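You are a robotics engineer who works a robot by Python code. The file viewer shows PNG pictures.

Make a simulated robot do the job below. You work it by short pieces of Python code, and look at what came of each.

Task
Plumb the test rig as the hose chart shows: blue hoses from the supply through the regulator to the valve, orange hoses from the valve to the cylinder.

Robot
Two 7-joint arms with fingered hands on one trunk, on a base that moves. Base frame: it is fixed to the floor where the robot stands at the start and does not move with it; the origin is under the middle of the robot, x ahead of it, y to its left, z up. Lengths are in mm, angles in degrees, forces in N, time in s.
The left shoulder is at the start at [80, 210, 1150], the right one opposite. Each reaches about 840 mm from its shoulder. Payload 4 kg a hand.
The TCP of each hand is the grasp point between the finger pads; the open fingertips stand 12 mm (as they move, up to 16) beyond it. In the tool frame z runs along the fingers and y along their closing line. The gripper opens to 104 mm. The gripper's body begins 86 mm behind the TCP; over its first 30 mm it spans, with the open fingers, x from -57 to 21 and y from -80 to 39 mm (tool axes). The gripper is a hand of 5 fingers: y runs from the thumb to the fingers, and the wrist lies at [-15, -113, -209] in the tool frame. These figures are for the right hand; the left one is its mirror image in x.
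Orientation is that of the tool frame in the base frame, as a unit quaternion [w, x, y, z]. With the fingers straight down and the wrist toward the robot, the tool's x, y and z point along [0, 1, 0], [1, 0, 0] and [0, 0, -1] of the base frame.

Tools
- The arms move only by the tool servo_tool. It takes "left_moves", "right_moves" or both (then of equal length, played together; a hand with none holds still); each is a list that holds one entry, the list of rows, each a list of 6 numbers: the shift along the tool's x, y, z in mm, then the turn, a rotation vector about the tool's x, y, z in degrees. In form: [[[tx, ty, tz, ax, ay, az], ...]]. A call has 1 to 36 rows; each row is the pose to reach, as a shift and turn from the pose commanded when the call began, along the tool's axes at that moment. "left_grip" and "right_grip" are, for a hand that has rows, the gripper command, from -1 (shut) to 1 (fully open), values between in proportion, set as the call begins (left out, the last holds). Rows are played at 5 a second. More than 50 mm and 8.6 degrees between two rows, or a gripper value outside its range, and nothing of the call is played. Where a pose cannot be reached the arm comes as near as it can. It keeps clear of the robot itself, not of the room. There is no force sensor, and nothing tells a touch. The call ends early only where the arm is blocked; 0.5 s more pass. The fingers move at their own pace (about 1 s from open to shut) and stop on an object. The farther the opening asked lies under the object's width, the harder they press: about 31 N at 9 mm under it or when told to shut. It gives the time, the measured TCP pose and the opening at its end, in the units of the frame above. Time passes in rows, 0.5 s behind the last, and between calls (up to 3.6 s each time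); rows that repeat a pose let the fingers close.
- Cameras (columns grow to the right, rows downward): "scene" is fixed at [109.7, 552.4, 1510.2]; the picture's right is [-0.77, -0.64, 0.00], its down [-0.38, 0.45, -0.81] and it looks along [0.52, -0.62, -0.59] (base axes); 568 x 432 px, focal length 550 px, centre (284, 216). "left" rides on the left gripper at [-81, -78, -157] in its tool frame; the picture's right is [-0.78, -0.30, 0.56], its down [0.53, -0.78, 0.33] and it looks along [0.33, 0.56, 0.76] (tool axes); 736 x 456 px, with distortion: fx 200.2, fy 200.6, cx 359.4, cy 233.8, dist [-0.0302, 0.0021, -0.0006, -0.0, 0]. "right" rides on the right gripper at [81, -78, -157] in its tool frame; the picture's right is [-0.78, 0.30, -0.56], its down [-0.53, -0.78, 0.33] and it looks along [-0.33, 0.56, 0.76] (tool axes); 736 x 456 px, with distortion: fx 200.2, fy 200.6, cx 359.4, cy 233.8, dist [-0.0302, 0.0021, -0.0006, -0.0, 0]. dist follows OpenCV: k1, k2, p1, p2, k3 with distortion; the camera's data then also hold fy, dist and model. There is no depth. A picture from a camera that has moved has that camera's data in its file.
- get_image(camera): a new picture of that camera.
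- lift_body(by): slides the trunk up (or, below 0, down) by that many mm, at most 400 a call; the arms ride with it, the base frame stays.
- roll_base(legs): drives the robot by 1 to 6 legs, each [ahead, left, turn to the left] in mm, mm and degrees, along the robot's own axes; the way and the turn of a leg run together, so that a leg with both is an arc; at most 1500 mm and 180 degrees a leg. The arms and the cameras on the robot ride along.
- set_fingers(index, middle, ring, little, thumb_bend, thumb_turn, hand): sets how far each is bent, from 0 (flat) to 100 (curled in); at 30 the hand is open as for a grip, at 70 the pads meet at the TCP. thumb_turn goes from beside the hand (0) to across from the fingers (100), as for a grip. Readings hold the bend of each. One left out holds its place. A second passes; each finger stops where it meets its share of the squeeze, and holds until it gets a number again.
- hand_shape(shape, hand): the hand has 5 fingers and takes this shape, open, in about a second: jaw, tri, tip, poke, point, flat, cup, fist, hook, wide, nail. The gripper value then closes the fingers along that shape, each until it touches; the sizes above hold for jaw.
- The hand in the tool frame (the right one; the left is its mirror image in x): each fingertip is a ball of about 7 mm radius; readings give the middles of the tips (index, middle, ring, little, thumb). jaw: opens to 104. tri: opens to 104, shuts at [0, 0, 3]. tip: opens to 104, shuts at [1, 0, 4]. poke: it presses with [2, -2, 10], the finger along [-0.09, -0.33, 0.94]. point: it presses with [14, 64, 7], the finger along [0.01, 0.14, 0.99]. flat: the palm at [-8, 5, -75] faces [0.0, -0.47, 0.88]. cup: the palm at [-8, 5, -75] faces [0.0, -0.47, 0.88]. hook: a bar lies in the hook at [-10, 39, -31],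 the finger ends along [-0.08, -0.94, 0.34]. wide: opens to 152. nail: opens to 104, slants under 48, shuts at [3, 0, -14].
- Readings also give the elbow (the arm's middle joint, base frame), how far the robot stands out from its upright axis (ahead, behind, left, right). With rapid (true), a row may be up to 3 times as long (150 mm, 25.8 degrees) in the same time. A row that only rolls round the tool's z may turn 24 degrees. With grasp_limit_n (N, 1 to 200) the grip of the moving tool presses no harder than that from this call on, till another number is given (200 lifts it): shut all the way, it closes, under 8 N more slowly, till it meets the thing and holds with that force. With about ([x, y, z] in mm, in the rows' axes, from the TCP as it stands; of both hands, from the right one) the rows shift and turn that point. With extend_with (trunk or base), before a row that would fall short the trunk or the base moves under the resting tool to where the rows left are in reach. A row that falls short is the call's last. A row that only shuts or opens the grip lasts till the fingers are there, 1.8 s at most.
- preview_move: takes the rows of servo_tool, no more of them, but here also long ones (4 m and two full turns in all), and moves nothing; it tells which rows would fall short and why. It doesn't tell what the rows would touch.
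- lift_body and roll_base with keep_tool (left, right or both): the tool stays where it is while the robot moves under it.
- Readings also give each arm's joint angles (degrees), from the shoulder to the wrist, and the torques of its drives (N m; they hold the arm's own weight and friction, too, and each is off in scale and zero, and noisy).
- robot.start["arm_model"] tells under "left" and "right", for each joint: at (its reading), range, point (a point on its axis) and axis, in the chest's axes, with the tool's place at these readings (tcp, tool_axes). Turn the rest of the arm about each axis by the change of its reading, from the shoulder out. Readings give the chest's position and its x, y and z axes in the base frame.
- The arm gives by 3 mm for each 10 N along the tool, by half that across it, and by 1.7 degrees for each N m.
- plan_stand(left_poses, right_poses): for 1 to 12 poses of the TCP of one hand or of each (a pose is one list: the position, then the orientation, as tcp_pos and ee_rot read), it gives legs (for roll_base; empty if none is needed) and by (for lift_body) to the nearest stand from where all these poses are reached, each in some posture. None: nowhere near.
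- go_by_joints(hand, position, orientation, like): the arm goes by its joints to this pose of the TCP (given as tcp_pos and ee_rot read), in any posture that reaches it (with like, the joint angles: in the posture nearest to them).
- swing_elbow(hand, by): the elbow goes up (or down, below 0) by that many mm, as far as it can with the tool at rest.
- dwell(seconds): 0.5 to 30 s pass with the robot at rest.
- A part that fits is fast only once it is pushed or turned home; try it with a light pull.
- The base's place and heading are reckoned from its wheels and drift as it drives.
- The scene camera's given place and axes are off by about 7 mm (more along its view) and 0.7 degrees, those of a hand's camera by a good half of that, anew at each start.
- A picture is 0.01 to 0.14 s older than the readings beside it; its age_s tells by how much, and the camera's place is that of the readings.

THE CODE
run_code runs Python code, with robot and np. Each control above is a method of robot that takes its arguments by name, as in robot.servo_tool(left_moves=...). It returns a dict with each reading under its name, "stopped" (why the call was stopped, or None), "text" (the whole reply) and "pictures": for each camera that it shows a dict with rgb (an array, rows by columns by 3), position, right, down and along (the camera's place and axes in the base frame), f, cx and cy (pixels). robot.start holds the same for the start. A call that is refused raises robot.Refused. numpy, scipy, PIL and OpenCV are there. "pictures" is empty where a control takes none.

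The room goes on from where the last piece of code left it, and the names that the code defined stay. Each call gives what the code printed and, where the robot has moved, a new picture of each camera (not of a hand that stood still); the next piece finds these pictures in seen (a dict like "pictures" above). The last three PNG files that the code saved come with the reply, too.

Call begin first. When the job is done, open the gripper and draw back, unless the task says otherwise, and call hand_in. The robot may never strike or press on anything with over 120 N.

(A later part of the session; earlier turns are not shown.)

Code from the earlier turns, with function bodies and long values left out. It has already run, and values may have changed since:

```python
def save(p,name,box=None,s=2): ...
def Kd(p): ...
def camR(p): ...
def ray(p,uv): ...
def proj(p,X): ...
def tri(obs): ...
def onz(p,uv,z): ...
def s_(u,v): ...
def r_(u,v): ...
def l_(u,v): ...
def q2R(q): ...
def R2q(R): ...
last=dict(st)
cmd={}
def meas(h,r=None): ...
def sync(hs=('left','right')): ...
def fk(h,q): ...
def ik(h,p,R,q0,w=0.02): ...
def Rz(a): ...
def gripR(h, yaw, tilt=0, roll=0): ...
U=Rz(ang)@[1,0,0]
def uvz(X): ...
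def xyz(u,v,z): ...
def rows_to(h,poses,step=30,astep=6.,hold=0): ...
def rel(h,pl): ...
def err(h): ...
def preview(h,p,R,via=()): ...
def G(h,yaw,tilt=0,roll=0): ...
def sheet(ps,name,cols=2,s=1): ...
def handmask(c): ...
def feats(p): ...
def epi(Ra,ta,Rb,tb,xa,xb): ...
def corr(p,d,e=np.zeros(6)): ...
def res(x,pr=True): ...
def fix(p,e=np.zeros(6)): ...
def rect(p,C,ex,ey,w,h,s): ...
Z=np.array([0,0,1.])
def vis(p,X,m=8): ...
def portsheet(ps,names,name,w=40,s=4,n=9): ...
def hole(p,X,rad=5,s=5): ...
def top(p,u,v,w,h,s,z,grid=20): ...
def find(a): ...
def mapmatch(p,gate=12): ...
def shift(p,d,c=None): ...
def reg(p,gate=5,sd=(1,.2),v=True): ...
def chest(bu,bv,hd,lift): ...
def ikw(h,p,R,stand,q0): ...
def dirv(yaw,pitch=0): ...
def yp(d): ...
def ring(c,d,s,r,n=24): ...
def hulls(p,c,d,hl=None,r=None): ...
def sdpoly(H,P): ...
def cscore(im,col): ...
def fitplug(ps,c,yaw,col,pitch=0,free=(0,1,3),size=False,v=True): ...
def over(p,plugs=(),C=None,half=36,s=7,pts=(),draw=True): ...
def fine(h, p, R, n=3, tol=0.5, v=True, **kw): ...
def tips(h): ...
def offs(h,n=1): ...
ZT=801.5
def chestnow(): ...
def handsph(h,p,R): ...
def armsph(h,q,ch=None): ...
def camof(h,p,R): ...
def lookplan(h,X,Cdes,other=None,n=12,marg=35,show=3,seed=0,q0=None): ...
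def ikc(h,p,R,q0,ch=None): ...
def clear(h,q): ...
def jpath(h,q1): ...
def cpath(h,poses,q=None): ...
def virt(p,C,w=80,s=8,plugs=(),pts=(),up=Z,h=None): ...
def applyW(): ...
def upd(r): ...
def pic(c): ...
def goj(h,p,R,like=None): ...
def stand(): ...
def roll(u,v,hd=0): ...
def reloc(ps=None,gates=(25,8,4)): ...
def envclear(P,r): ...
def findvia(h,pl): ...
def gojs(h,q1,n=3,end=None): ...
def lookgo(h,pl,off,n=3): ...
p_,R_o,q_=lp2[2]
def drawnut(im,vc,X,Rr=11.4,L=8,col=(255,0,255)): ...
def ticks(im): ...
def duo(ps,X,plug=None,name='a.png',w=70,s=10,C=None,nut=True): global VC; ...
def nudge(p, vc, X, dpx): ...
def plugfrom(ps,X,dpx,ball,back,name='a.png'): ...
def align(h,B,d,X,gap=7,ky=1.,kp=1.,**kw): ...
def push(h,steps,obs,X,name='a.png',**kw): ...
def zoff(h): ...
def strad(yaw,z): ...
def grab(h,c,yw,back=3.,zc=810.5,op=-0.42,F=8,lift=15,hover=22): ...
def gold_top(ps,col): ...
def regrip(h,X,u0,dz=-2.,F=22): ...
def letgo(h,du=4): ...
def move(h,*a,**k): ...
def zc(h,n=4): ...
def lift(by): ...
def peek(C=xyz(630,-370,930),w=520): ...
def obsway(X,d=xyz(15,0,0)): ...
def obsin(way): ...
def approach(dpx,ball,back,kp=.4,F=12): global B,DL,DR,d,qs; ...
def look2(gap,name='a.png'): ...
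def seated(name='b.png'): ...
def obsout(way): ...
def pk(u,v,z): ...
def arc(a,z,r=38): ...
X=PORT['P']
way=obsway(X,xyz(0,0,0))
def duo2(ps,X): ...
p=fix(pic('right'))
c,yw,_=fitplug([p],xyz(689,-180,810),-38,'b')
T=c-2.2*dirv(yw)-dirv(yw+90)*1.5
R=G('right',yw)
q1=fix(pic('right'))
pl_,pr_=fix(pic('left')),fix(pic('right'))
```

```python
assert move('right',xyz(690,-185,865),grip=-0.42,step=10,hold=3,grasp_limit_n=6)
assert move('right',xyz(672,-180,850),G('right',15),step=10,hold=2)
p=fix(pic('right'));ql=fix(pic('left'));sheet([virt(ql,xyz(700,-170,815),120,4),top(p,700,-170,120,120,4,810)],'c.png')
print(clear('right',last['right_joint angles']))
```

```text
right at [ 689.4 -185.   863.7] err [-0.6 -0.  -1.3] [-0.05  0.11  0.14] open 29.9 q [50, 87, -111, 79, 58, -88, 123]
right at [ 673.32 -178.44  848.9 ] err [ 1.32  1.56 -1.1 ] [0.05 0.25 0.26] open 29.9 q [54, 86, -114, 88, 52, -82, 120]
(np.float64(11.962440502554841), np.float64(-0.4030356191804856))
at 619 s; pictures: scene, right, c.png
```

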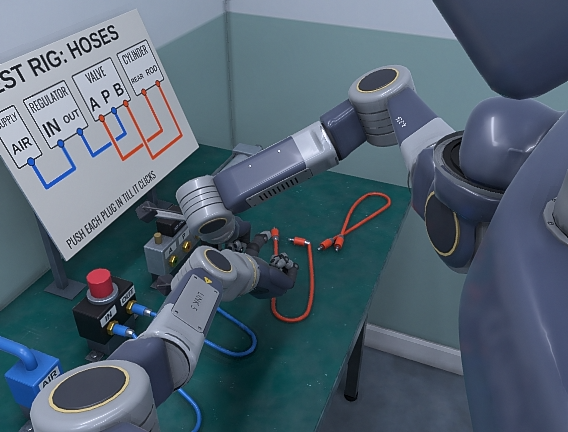

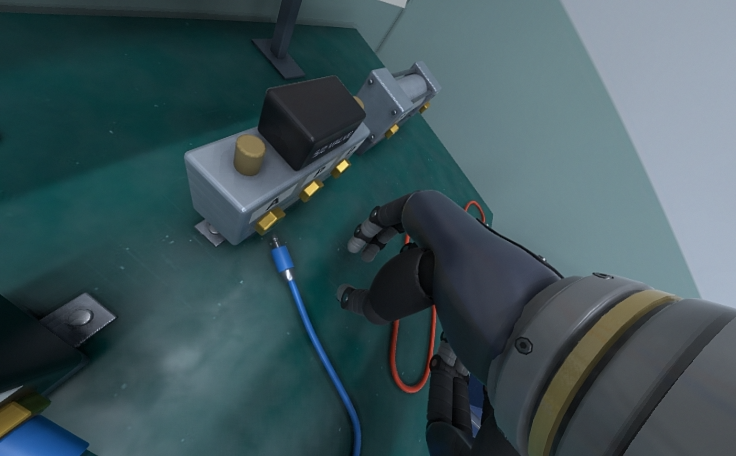

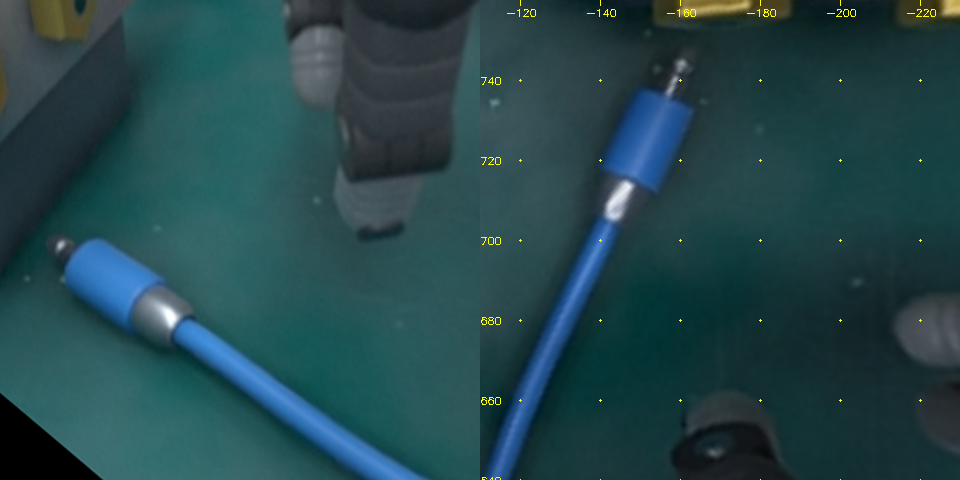

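```python
assert move('left',way[2][0]+xyz(-25,60,25),R_o,step=20)
T=xyz(703,-143,811.5);R=G('right',-12)
assert move('right',T+Z*25-U*5,R,grip=-0.5,step=15,hold=1)
assert move('right',T+Z*8,R,step=8,quiet=True)
assert move('right',T,R,step=3,hold=1)
move('right',grip=-1,hold=7,grasp_limit_n=5)
assert move('right',xyz(655,-143,813),R,step=6,hold=1)
move('right',grip=-0.42,hold=4)
assert move('right',xyz(675,-160,845),G('right',-15),via=[(xyz(655,-143,835),R)],step=10,hold=2)
p=fix(pic('right'));ql=fix(pic('left'));sheet([virt(ql,xyz(680,-160,815),120,4),top(p,680,-160,120,120,4,810)],'c.png')
```

```text
left at [ 547.14 -130.71  938.2 ] err [ 3.57 -1.9   1.95] [-0.02  0.08  0.09] open 35.9 q [-15, 79, -106, 66, -47, 19, -25]
right at [ 697.94 -142.45  835.8 ] err [-0.06  0.55 -0.7 ] [0.1  0.23 0.03] open 27.7 q [39, 80, -108, 67, 61, -96, 136]
right at [ 702.98 -142.72  812.3 ] err [-0.02  0.28  0.8 ] [-0.01  0.11  0.15] open 27.7 q [37, 77, -108, 63, 60, -94, 136]
right at [ 702.55 -143.11  813.  ] err [-0.45 -0.11  1.5 ] [0.34 0.02 0.15] open 0.8 q [37, 77, -108, 63, 60, -94, 136]
right at [ 656.01 -144.24  811.9 ] err [ 1.01 -1.24 -1.1 ] [0.34 0.02 0.15] open 0.8 q [44, 78, -111, 77, 59, -96, 142]
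right at [ 655.42 -144.47  811.5 ] err [ 0.42 -1.47 -1.5 ] [0.1  0.35 0.15] open 30.2 q [44, 78, -111, 77, 59, -96, 142]
right at [ 674.77 -159.55  844.4 ] err [-0.23  0.45 -0.6 ] [-0.01  0.23  0.51] open 31.1 q [44, 81, -107, 72, 61, -98, 139]
at 632 s; pictures: scene, right, left, c.png
```

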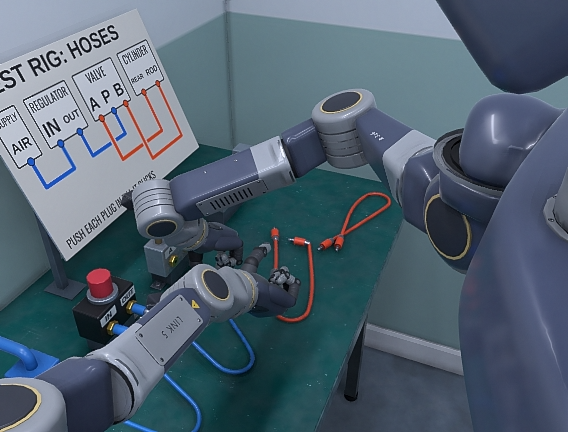

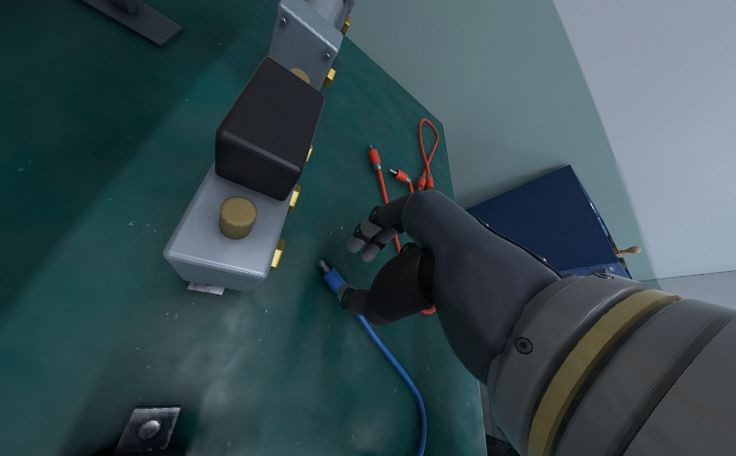

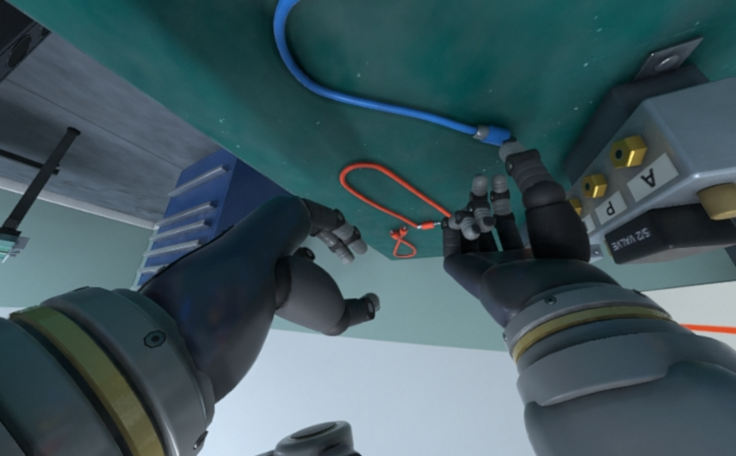

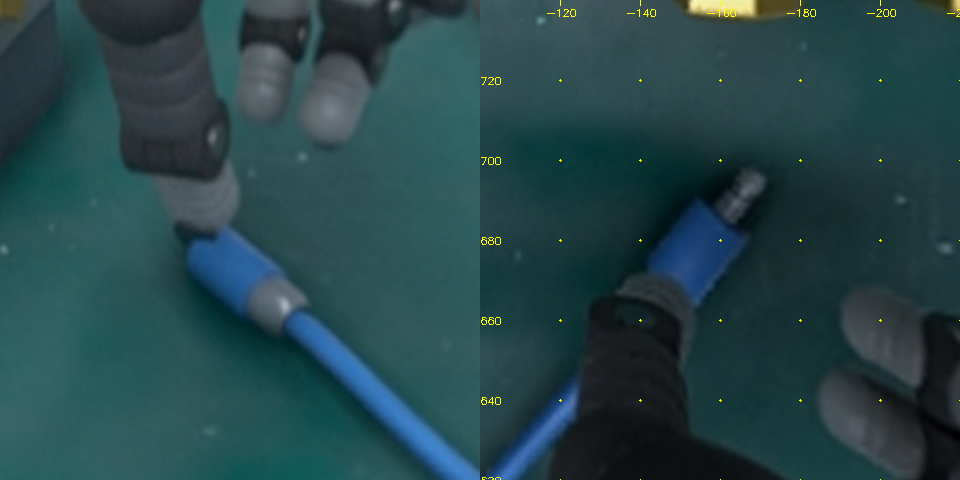

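```python
c,yw,_=fitplug([p],xyz(677,-154,810),-37,'b')
upd(robot.hand_shape(shape='nail',hand='right'))
R=G('right',-22)
move('right',c*[1,1,0]+Z*835,R,grip=-0.46,step=10,hold=6);ft=np.array(last['right_fingertips']);print(ft)
mid=(ft[0]+ft[4])/2;T=c-2*dirv(yw)-R@mid;T[2]=ZT+7+mid[2]+1.8;print(uvz(T))
assert move('right',T+Z*10,R,step=8,hold=1)
q0=fix(pic('right'));l0=fix(pic('left'))
sheet([virt(l0,c+Z*10,80,7),over(q0,C=c,half=40,s=7,pts=tips('right')[[0,4]])],'c.png')
```

```text
plug [ 678.1  -154.25  810.    -39.5     0.     11.1     7.6 ] rms 0.192
right at [ 678.79 -153.87  833.4 ] err [ 0.69  0.38 -1.6 ] [-0.22  0.24 -0.06] open 29.1 q [40, 78, -106, 66, 63, -101, 143]
[[  2.1  20.  -14.4]
 [ -9.5  -3.9 -46.8]
 [-24.8  -7.  -55.1]
 [-35.6  -8.2 -61.8]
 [  1.8 -23.2 -15.2]]
[ 674.15 -153.73  795.5 ]
right at [ 672.89 -154.38  803.5 ] err [-1.26 -0.65 -2.  ] [-0.22  0.35 -0.06] open 28.8 q [40, 76, -108, 65, 62, -98, 144]
at 637 s; pictures: scene, right, c.png
```

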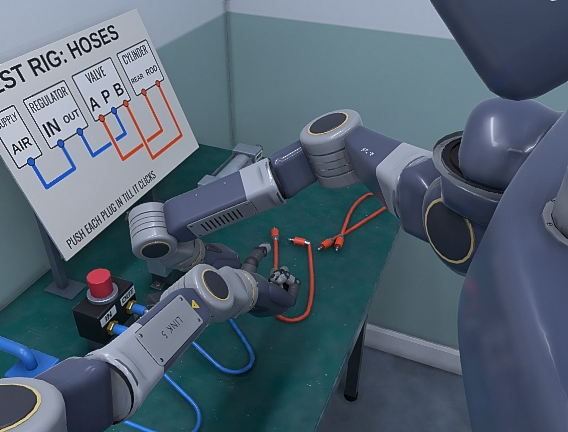

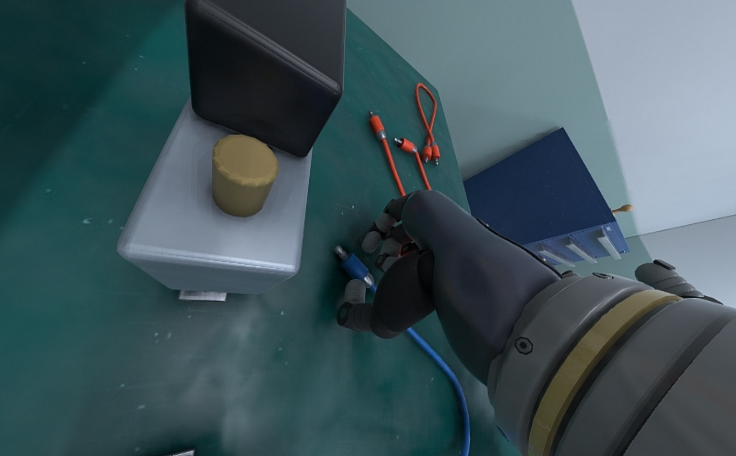

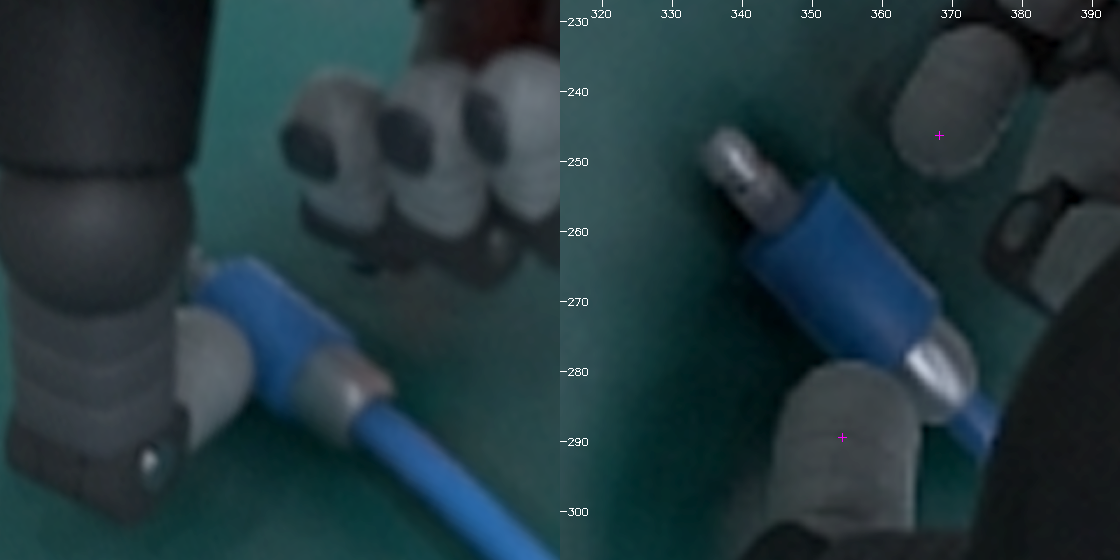

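```python
for dz in (5,2.5,0):
    move('right',T+Z*dz,R,step=3,hold=1);print(last['right_joint torques'])
l0=fix(pic('left'))
move('right',grip=-1,hold=7,grasp_limit_n=5);print(last['right_fingertips'])
q1=fix(pic('right'));l1=fix(pic('left'))
move('right',cmd['right'][0]+Z*24,step=8,hold=2);print(last['right_fingertips'])
q2=fix(pic('right'));l2=fix(pic('left'))
sheet([virt(l0,c+Z*10,60,7),virt(l1,c+Z*10,60,7),virt(l2,c+Z*30,60,7),over(q1,C=c,half=30,s=7),over(q2,C=c+Z*22,half=30,s=7,pts=tips('right')[[0,4]])],'c.png',cols=3)
```

```text
right at [ 674.91 -154.26  798.  ] err [ 0.76 -0.53 -2.5 ] [-0.22  0.35 -0.06] open 28.8 q [39, 75, -108, 63, 62, -97, 144]
[-0.03, 14.24, 1.79, 0.82, -0.69, -0.98, 0.19]
right at [ 673.43 -154.34  797.6 ] err [-0.72 -0.6  -0.4 ] [-0.22  0.24 -0.06] open 28.8 q [39, 75, -108, 63, 61, -97, 144]
[0.18, 14.42, 1.99, 1.14, -0.62, -1.03, 0.19]
right at [ 675.51 -152.98  793.6 ] err [ 1.36  0.75 -1.9 ] [-0.22  0.35 -0.06] open 28.8 q [39, 75, -108, 63, 61, -97, 144]
[-0.09, 14.48, 1.65, 1.19, -0.73, -0.93, 0.27]
right at [ 675.45 -153.17  793.8 ] err [ 1.3   0.56 -1.7 ] [-0.22  0.24 -0.06] open 10.4 q [39, 75, -108, 63, 61, -97, 144]
[[4.1, 11.1, -14.3], [-9.4, -2.7, -57.2], [-25.2, -6.1, -63.7], [-36.7, -5.7, -68.6], [2.8, -13.5, -15.0]]
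right at [ 673.75 -155.69  817.7 ] err [-0.4  -1.95 -1.8 ] [-0.22  0.24 -0.06] open 10.4 q [41, 77, -107, 66, 62, -100, 144]
[[4.1, 11.1, -14.3], [-9.4, -2.7, -57.2], [-25.2, -6.1, -63.7], [-36.7, -5.7, -68.6], [2.8, -13.5, -15.0]]
at 642 s; pictures: scene, right, c.png
```

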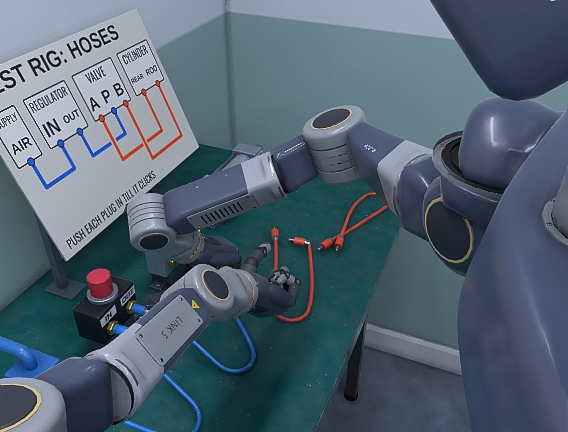

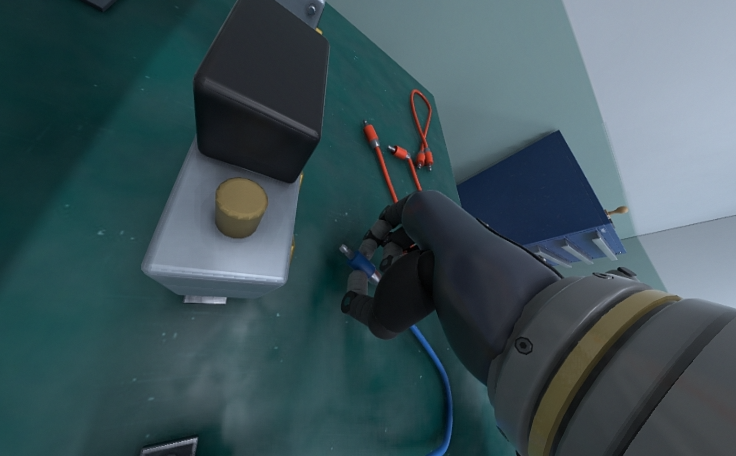

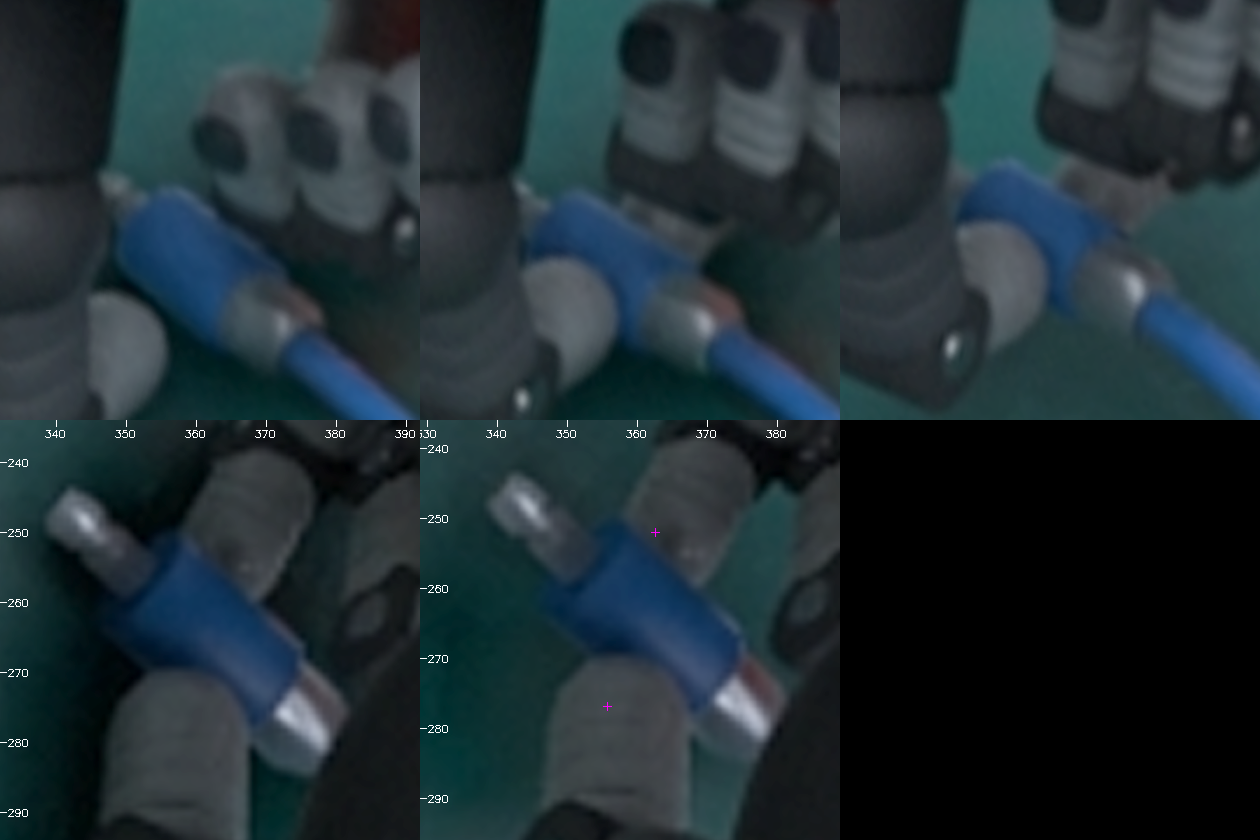

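```python
assert move('right',xyz(697,-192,850),G('right',10),step=10,astep=4,hold=2,grasp_limit_n=8,grip=-1)
q1=fix(pic('right'));l1=fix(pic('left'))
upd(robot.dwell(seconds=6))
q2=fix(pic('right'));l2=fix(pic('left'));print(last['right_fingertips'])
C=xyz(705,-192,863)
sheet([virt(l1,C,70,6),virt(l2,C,70,6),over(q1,C=C,half=30,s=7),over(q2,C=C,half=30,s=7)],'c.png',cols=2)
```

```text
right at [ 696.53 -191.14  848.3 ] err [-0.47  0.86 -1.7 ] [ 0.08  0.14 -0.08] open 9.5 q [51, 84, -112, 78, 54, -83, 119]
[[3.1, 11.6, -13.1], [-8.4, -2.4, -59.2], [-25.1, -5.6, -64.8], [-37.3, -4.5, -69.9], [3.7, -13.4, -15.4]]
at 651 s; pictures: scene, right, c.png
```

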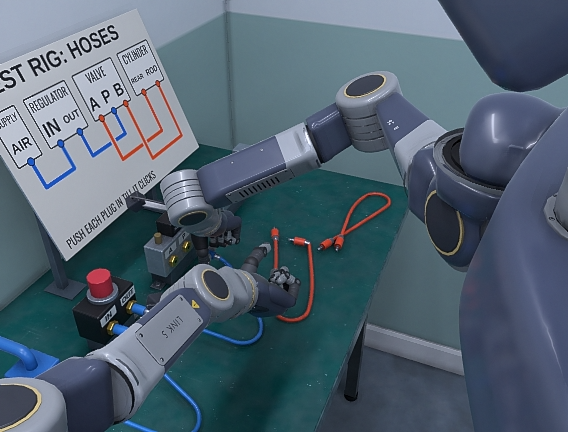

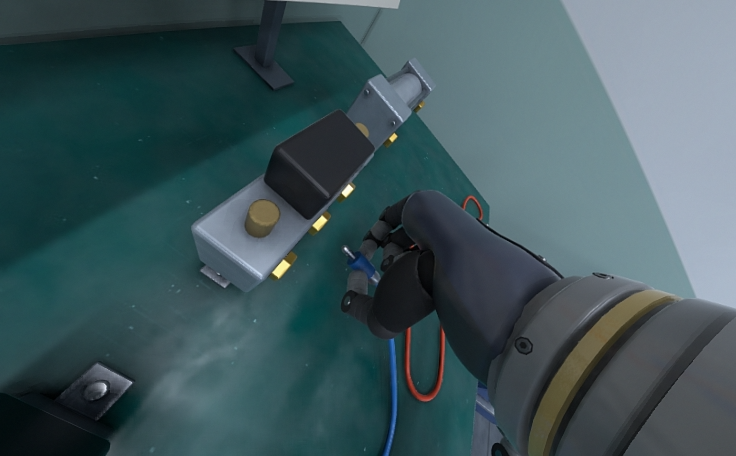

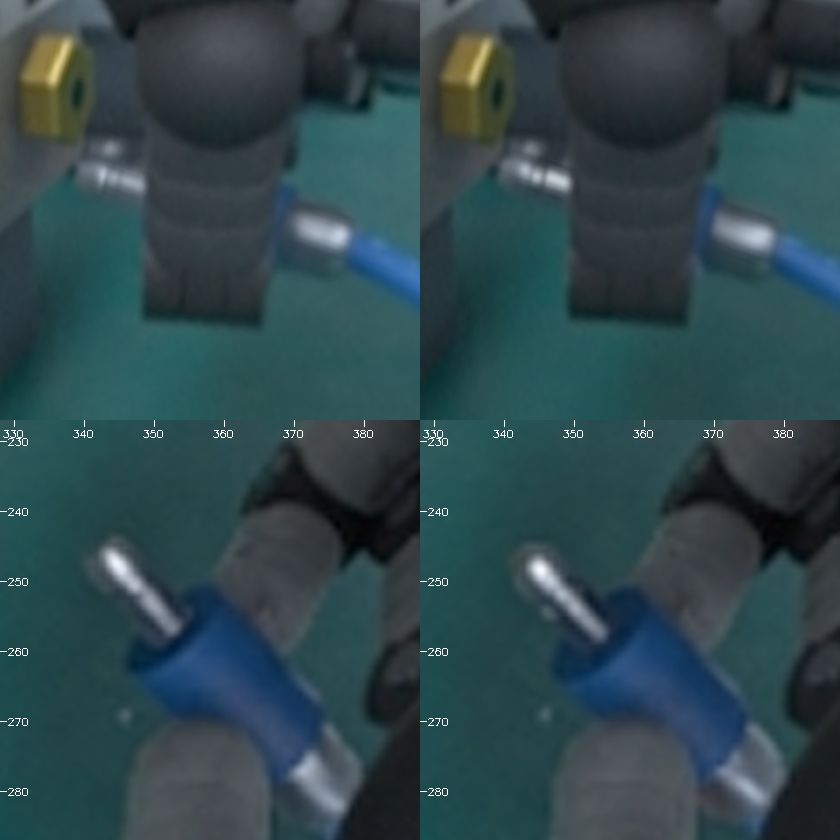

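```python
assert move('left',way[2][0]+xyz(10,0,0),R_o,step=20,hold=2);print(clear('left',last['left_joint angles']))
pl_,pr_=fix(pic('left')),fix(pic('right'))
duo([pl_,pr_],X)
```

```text
left at [ 581.6  -192.39  910.6 ] err [ 3.03 -3.58 -0.65] [-0.13  0.12  0.01] open 35.9 q [-31, 71, -93, 37, -44, 31, -41]
(np.float64(46.508551816491945), np.float64(16.810147031443222))
at 655 s; pictures: scene, left, a.png
```

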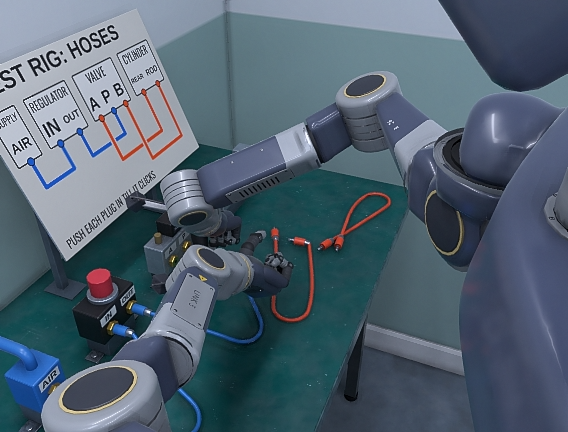

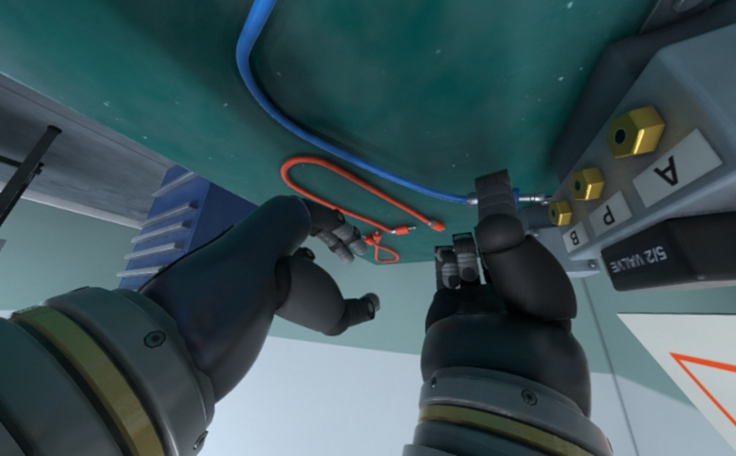

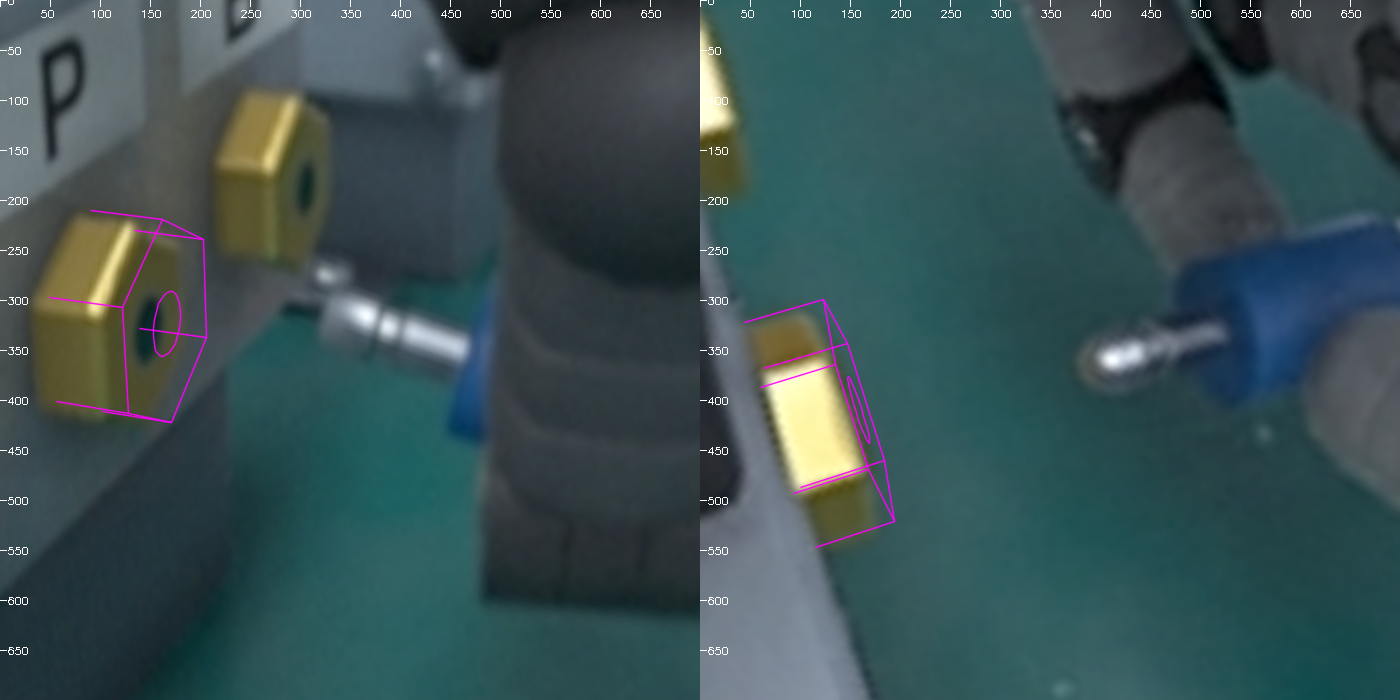

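```python
B,d,qs=plugfrom([pl_,pr_],X,[(-18,6),(-14,12)],[(352,320),(413,361)],[(470,352),(620,312)],name='b.png')
pm,Rm=meas('right');print(Rm.T@(B-pm),Rm.T@d)
```

```text
ball-port [-24.96   7.6    7.72] resid [ 0.63 -0.41 -0.38  0.65] yaw 0.1 pitch 7.8
[ 24.49  -2.14 -23.  ] [ 0.98  0.17 -0.14]
at 655 s; pictures: b.png
```

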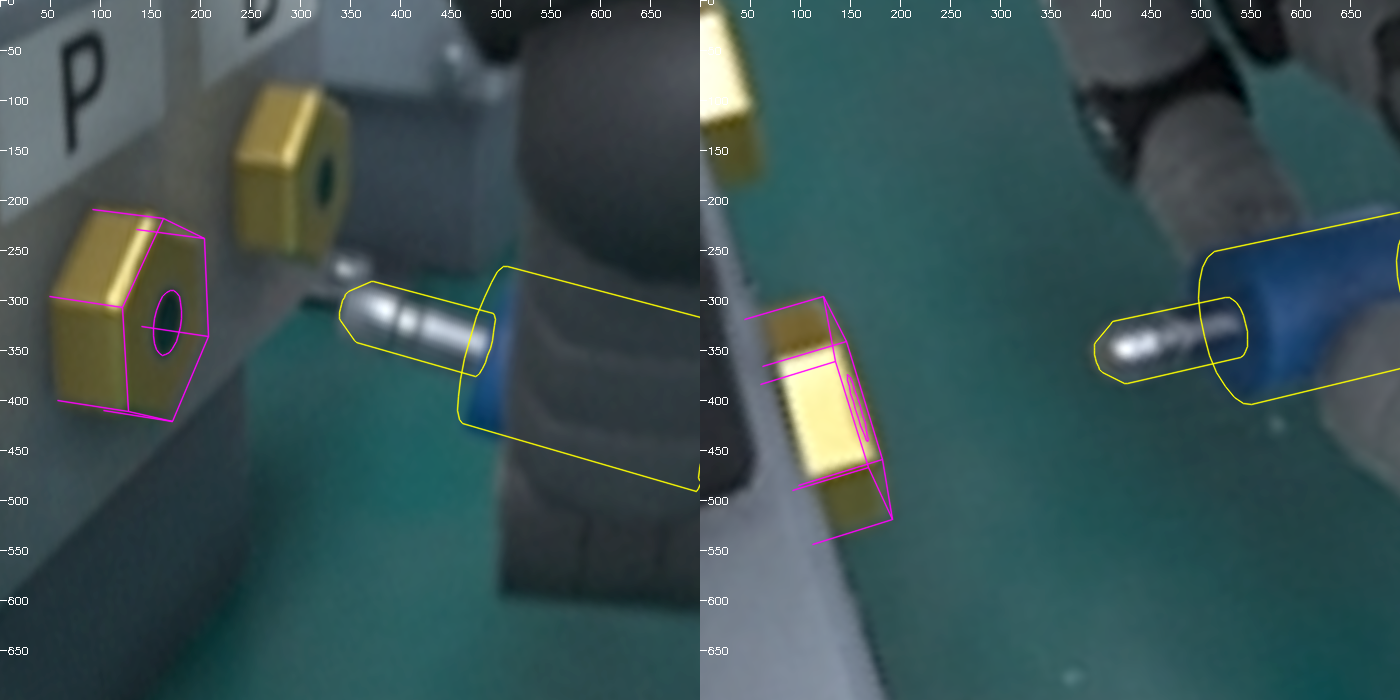

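```python
align('right',B,d,X,gap=7,kp=.3)
DL=qs[0]['position']-pl_['position'];DR=qs[1]['position']-pr_['position']
look2(7)
```

```text
right at [ 711.45 -197.76  840.8 ] err [-2.59  1.81 -2.46] [ 0.    0.08 -0.23] open 9.4 q [47, 84, -112, 71, 57, -82, 115]
at 660 s; pictures: scene, right, a.png
```

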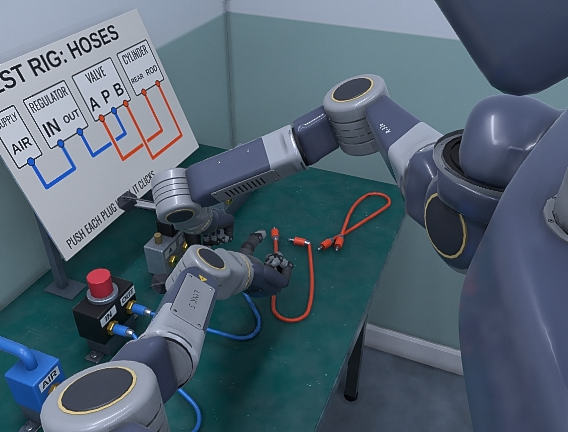

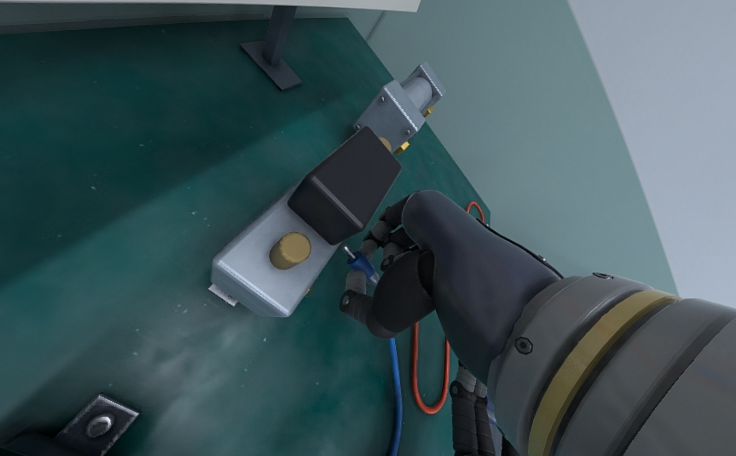

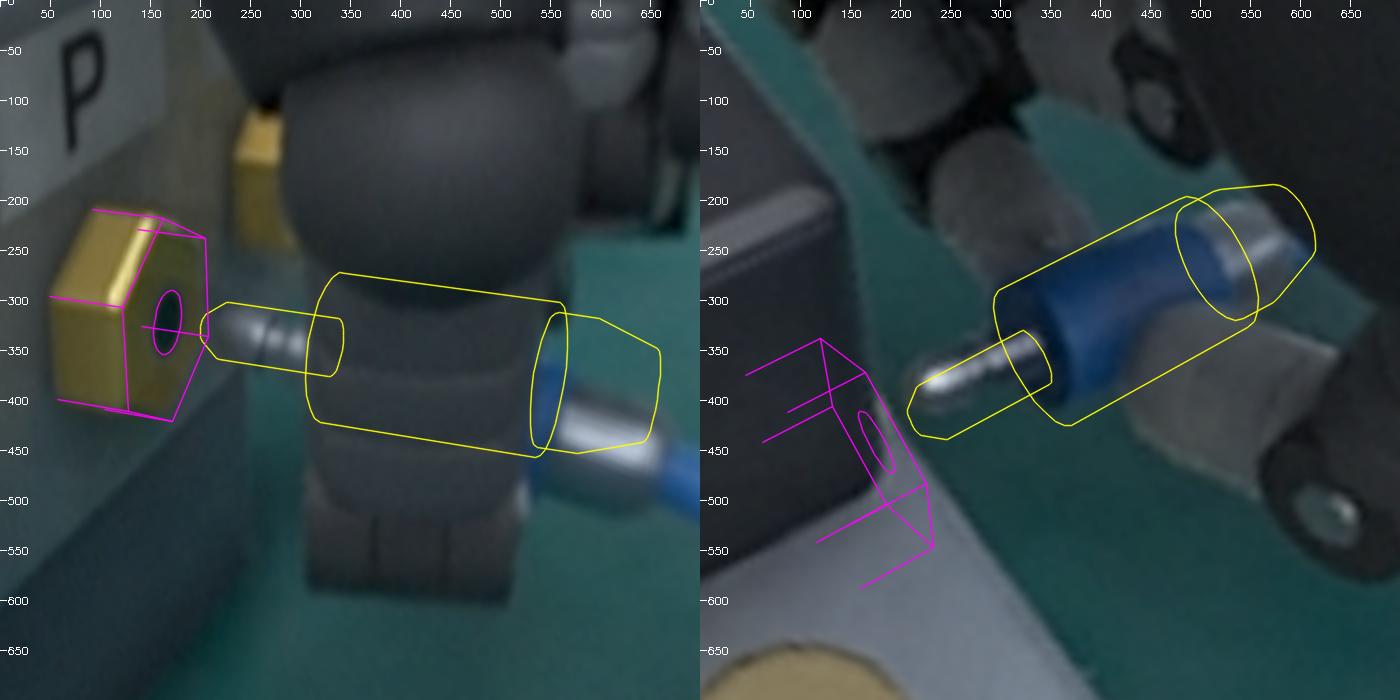

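```python
move('right',cmd['right'][0]+xyz(4,1.4,.6),hold=0,quiet=True,grip=-1,grasp_limit_n=10)
ims=[]
for du,dz in ((4,0),(3,1),(3,1),(3,.7)):
    move('right',cmd['right'][0]+xyz(du,0,dz),step=2,hold=1,quiet=True)
    q=fix(pic('left'));ims.append(virt(q,X-U*12,60,7));print(uvz(cmd['right'][0]),uvz(err('right')[0]),last['right_opening'],last['right_joint torques'])
    if last['right_joint torques'][5]>1.6:break
sheet(ims,'a.png',cols=2)
```

```text
[ 722.04 -198.17  843.86] [-1.08 -0.29 -1.86] 9.3 [-1.18, 15.94, 3.28, 0.56, -1.13, -0.07, 0.19]
[ 725.04 -198.17  844.86] [-3.37  0.33 -3.66] 9.2 [-2.01, 17.54, 3.82, -0.31, -1.68, 0.88, 0.37]
[ 728.04 -198.17  845.86] [-4.45 -0.57 -3.96] 8.9 [-3.43, 18.82, 4.57, -0.85, -2.09, 1.81, 0.39]
at 666 s; pictures: scene, right, a.png
```

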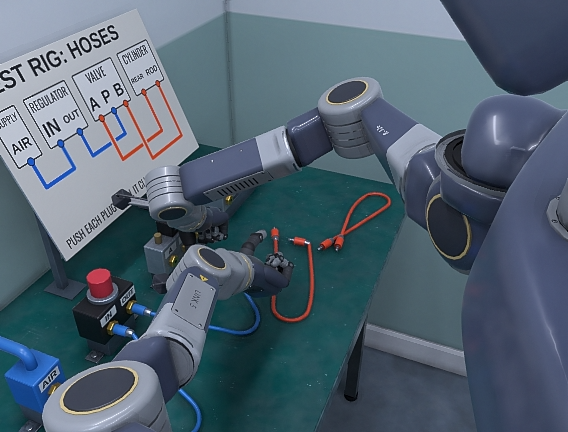

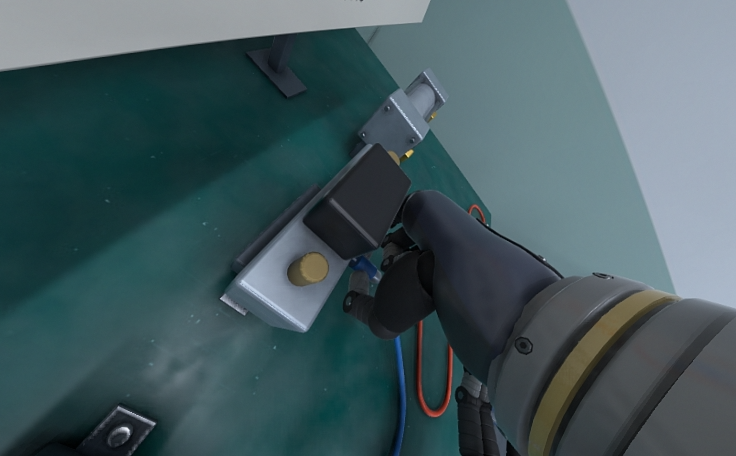

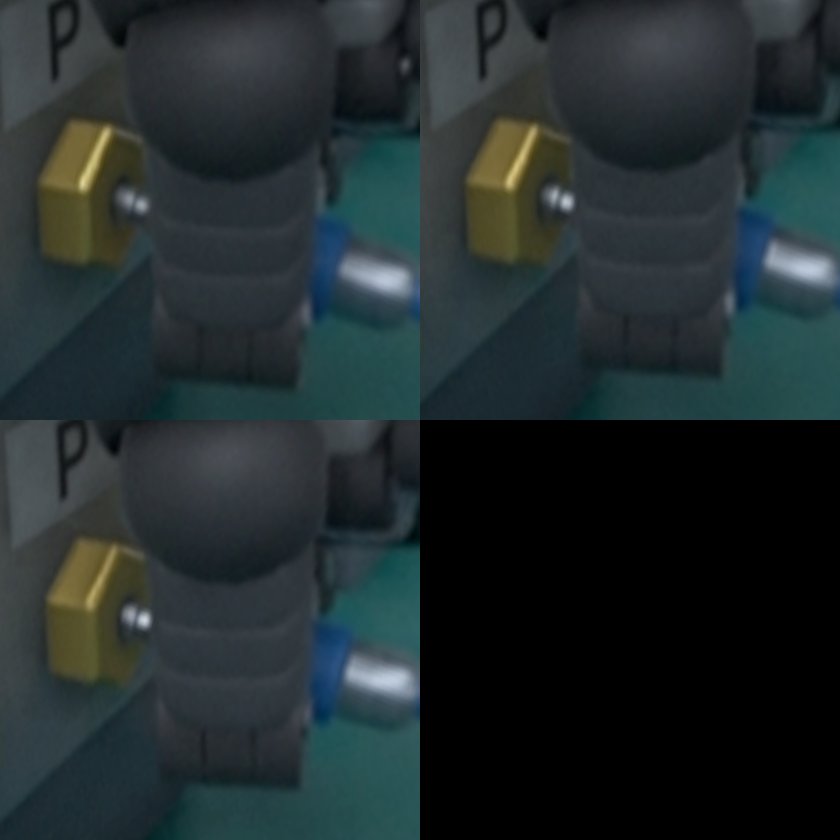

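```python
move('right',cmd['right'][0]+xyz(0,-.5,1.2),hold=0,quiet=True,grip=-1,grasp_limit_n=14)
ims=[]
for du,dz in ((1,0.5),(2,0),(2,0),(2,0)):
    move('right',cmd['right'][0]+xyz(du,0,dz),step=2,hold=1,quiet=True)
    q=fix(pic('left'));ims.append(virt(q,X-U*12,60,7));print(uvz(cmd['right'][0]),uvz(err('right')[0]),last['right_opening'],last['right_joint torques'])
    if last['right_joint torques'][5]>2.8:break
sheet(ims,'a.png',cols=2)
```

```text
[ 729.04 -198.67  847.56] [-4.29  0.31 -3.76] 8.1 [-3.07, 19.23, 4.59, -1.32, -2.28, 1.88, 0.42]
[ 731.04 -198.67  847.56] [ 0.18  0.96 -1.56] 6.1 [-1.04, 17.48, 2.94, -0.33, -1.44, 0.34, 0.17]
[ 733.04 -198.67  847.56] [-1.73  0.93 -1.46] 5.2 [-1.96, 17.11, 2.89, -0.86, -1.67, 0.93, 0.21]
[ 735.04 -198.67  847.56] [-3.31  0.91 -1.46] 5.1 [-2.02, 18.13, 3.07, -1.42, -2.15, 1.57, 0.25]
at 670 s; pictures: scene, right, a.png
```

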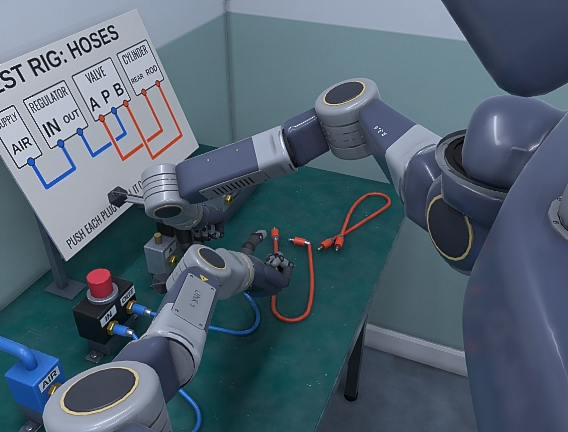

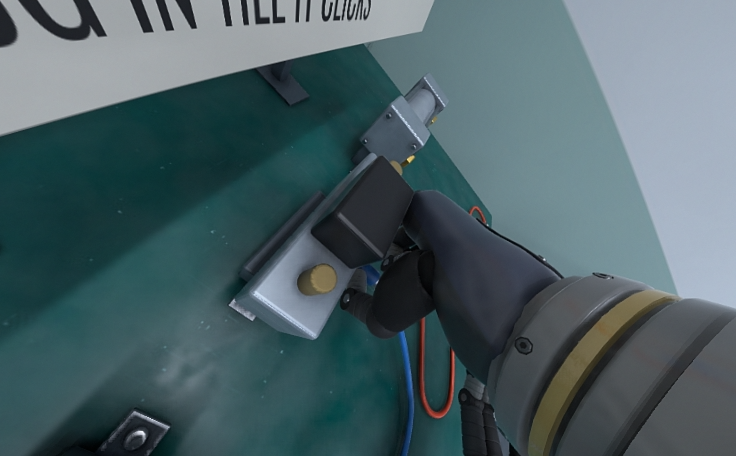

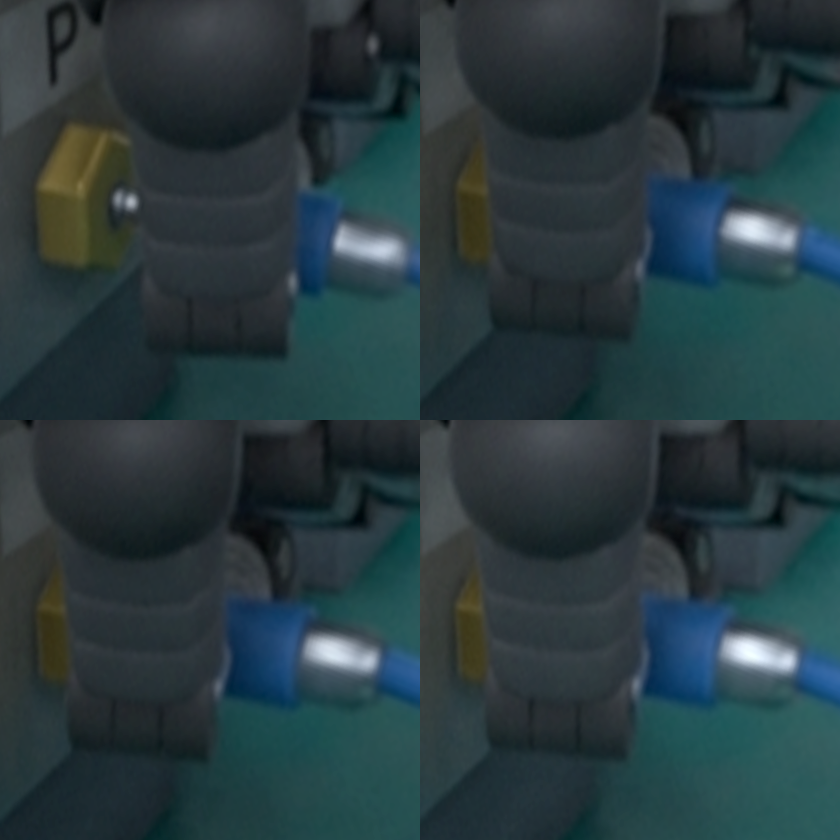

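```python
move('right',cmd['right'][0]-U*3,step=3,hold=0,quiet=True)
move('right',grip=-0.62,hold=3,quiet=True)
move('right',xyz(713,-199.5,846.5),step=5,hold=1)
l1=fix(pic('left'))
move('right',grip=-1,hold=5,grasp_limit_n=20);print(last['right_fingertips'])
l2=fix(pic('left'))
push('right',[3,3,3,3],'left',X)
sheet([virt(q,X-U*12,60,7) for q in(l1,l2)],'b.png')
```

```text
right at [ 712.45 -199.95  846.7 ] err [-0.55 -0.45  0.2 ] [-0.08 -0.05 -0.  ] open 19.4 q [47, 85, -112, 71, 57, -82, 114]
right at [ 713.23 -199.45  845.6 ] err [ 0.23  0.05 -0.9 ] [-0.05 -0.17 -0.12] open 6.0 q [47, 85, -112, 71, 57, -82, 114]
[[4.1, 8.9, -12.8], [-7.5, -2.8, -59.3], [-24.4, -5.2, -65.4], [-36.8, -6.6, -70.9], [2.7, -14.5, -15.0]]
[ 716.  -199.5  846.5] err [-2.4 -0.8 -2.5] [-0.08 -0.05 -0.12] open 5.9 [-0.12, 16.48, 2.9, -1.49, -1.75, 0.46, 0.33]
[ 719.  -199.5  846.5] err [-5.19 -0.13 -1.4 ] [ 0.03 -0.03 -0.34] open 5.9 [-2.79, 17.22, 4.58, -1.67, -2.23, 1.72, 0.43]
[ 722.  -199.5  846.5] err [-6.65 -0.91 -1.  ] [-0.08 -0.05 -0.34] open 5.7 [-3.63, 18.3, 5.29, -2.08, -2.69, 2.98, 0.48]
[ 725.  -199.5  846.5] err [-10.01  -0.7   -1.1 ] [-0.11  0.06 -0.34] open 5.8 [-5.38, 19.79, 5.83, -3.11, -3.16, 3.89, 0.61]
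at 680 s; pictures: scene, right, a.png, b.png
```

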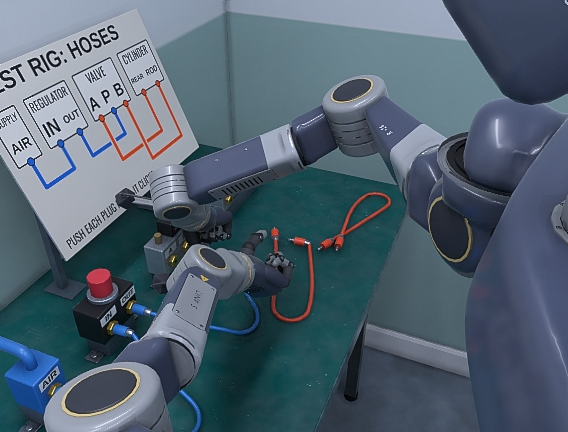

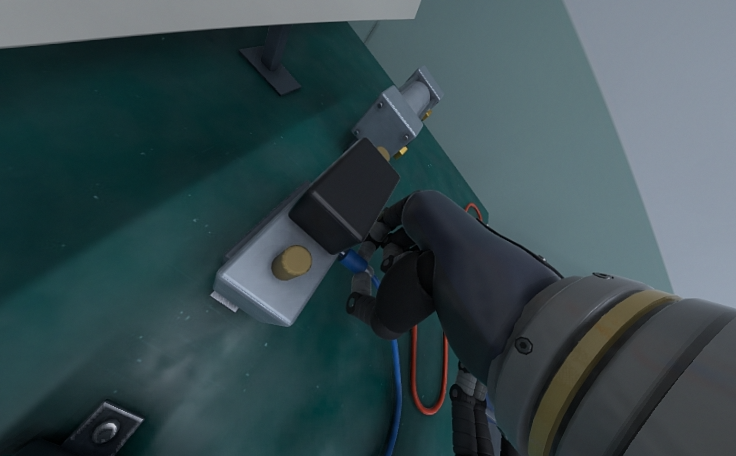

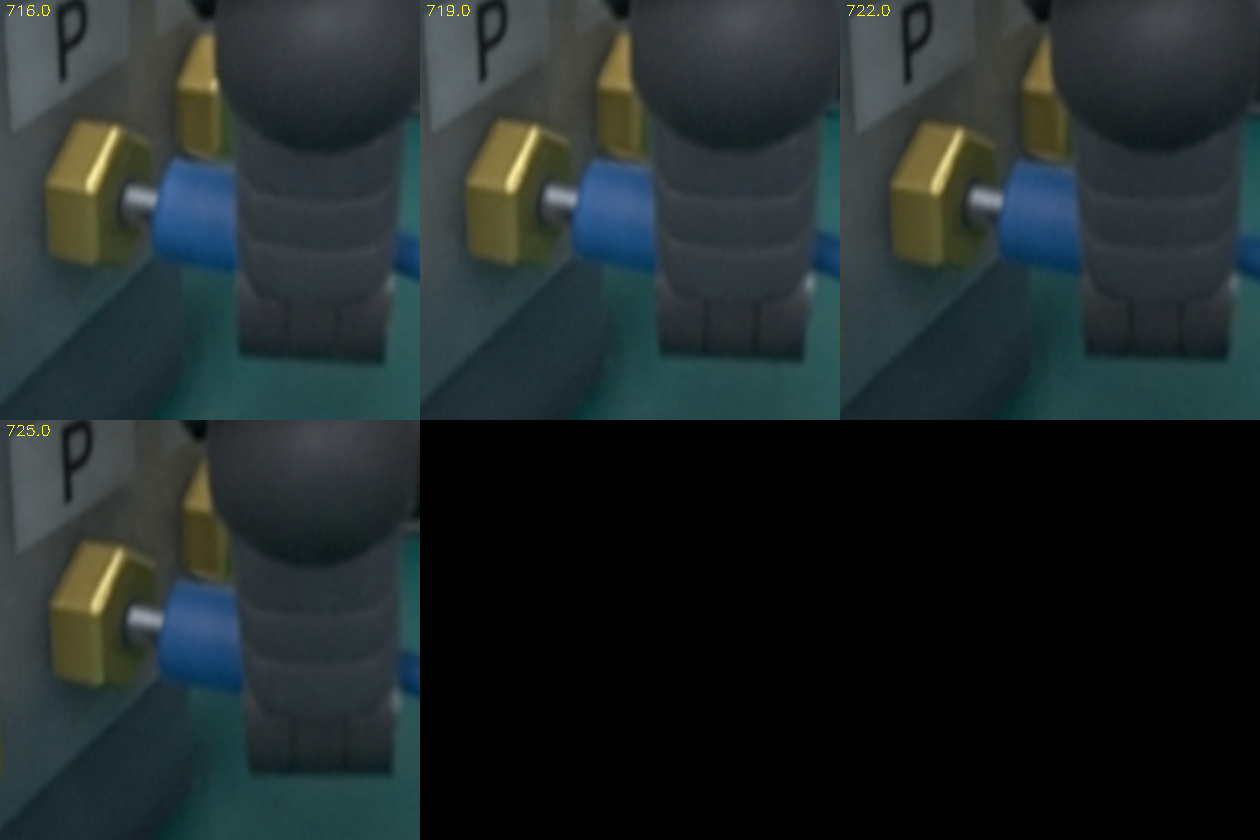

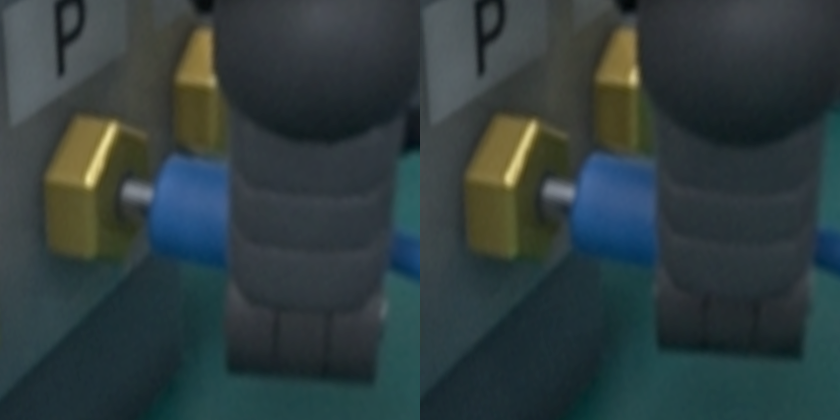

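```python
print(uvz(cmd['right'][0]) if isinstance(cmd,dict) else cmd)
pl_,pr_=fix(pic('left')),fix(pic('right')); duo([pl_,pr_],X)
```

```text
[ 725.  -199.5  846.5]
at 680 s; pictures: a.png
```

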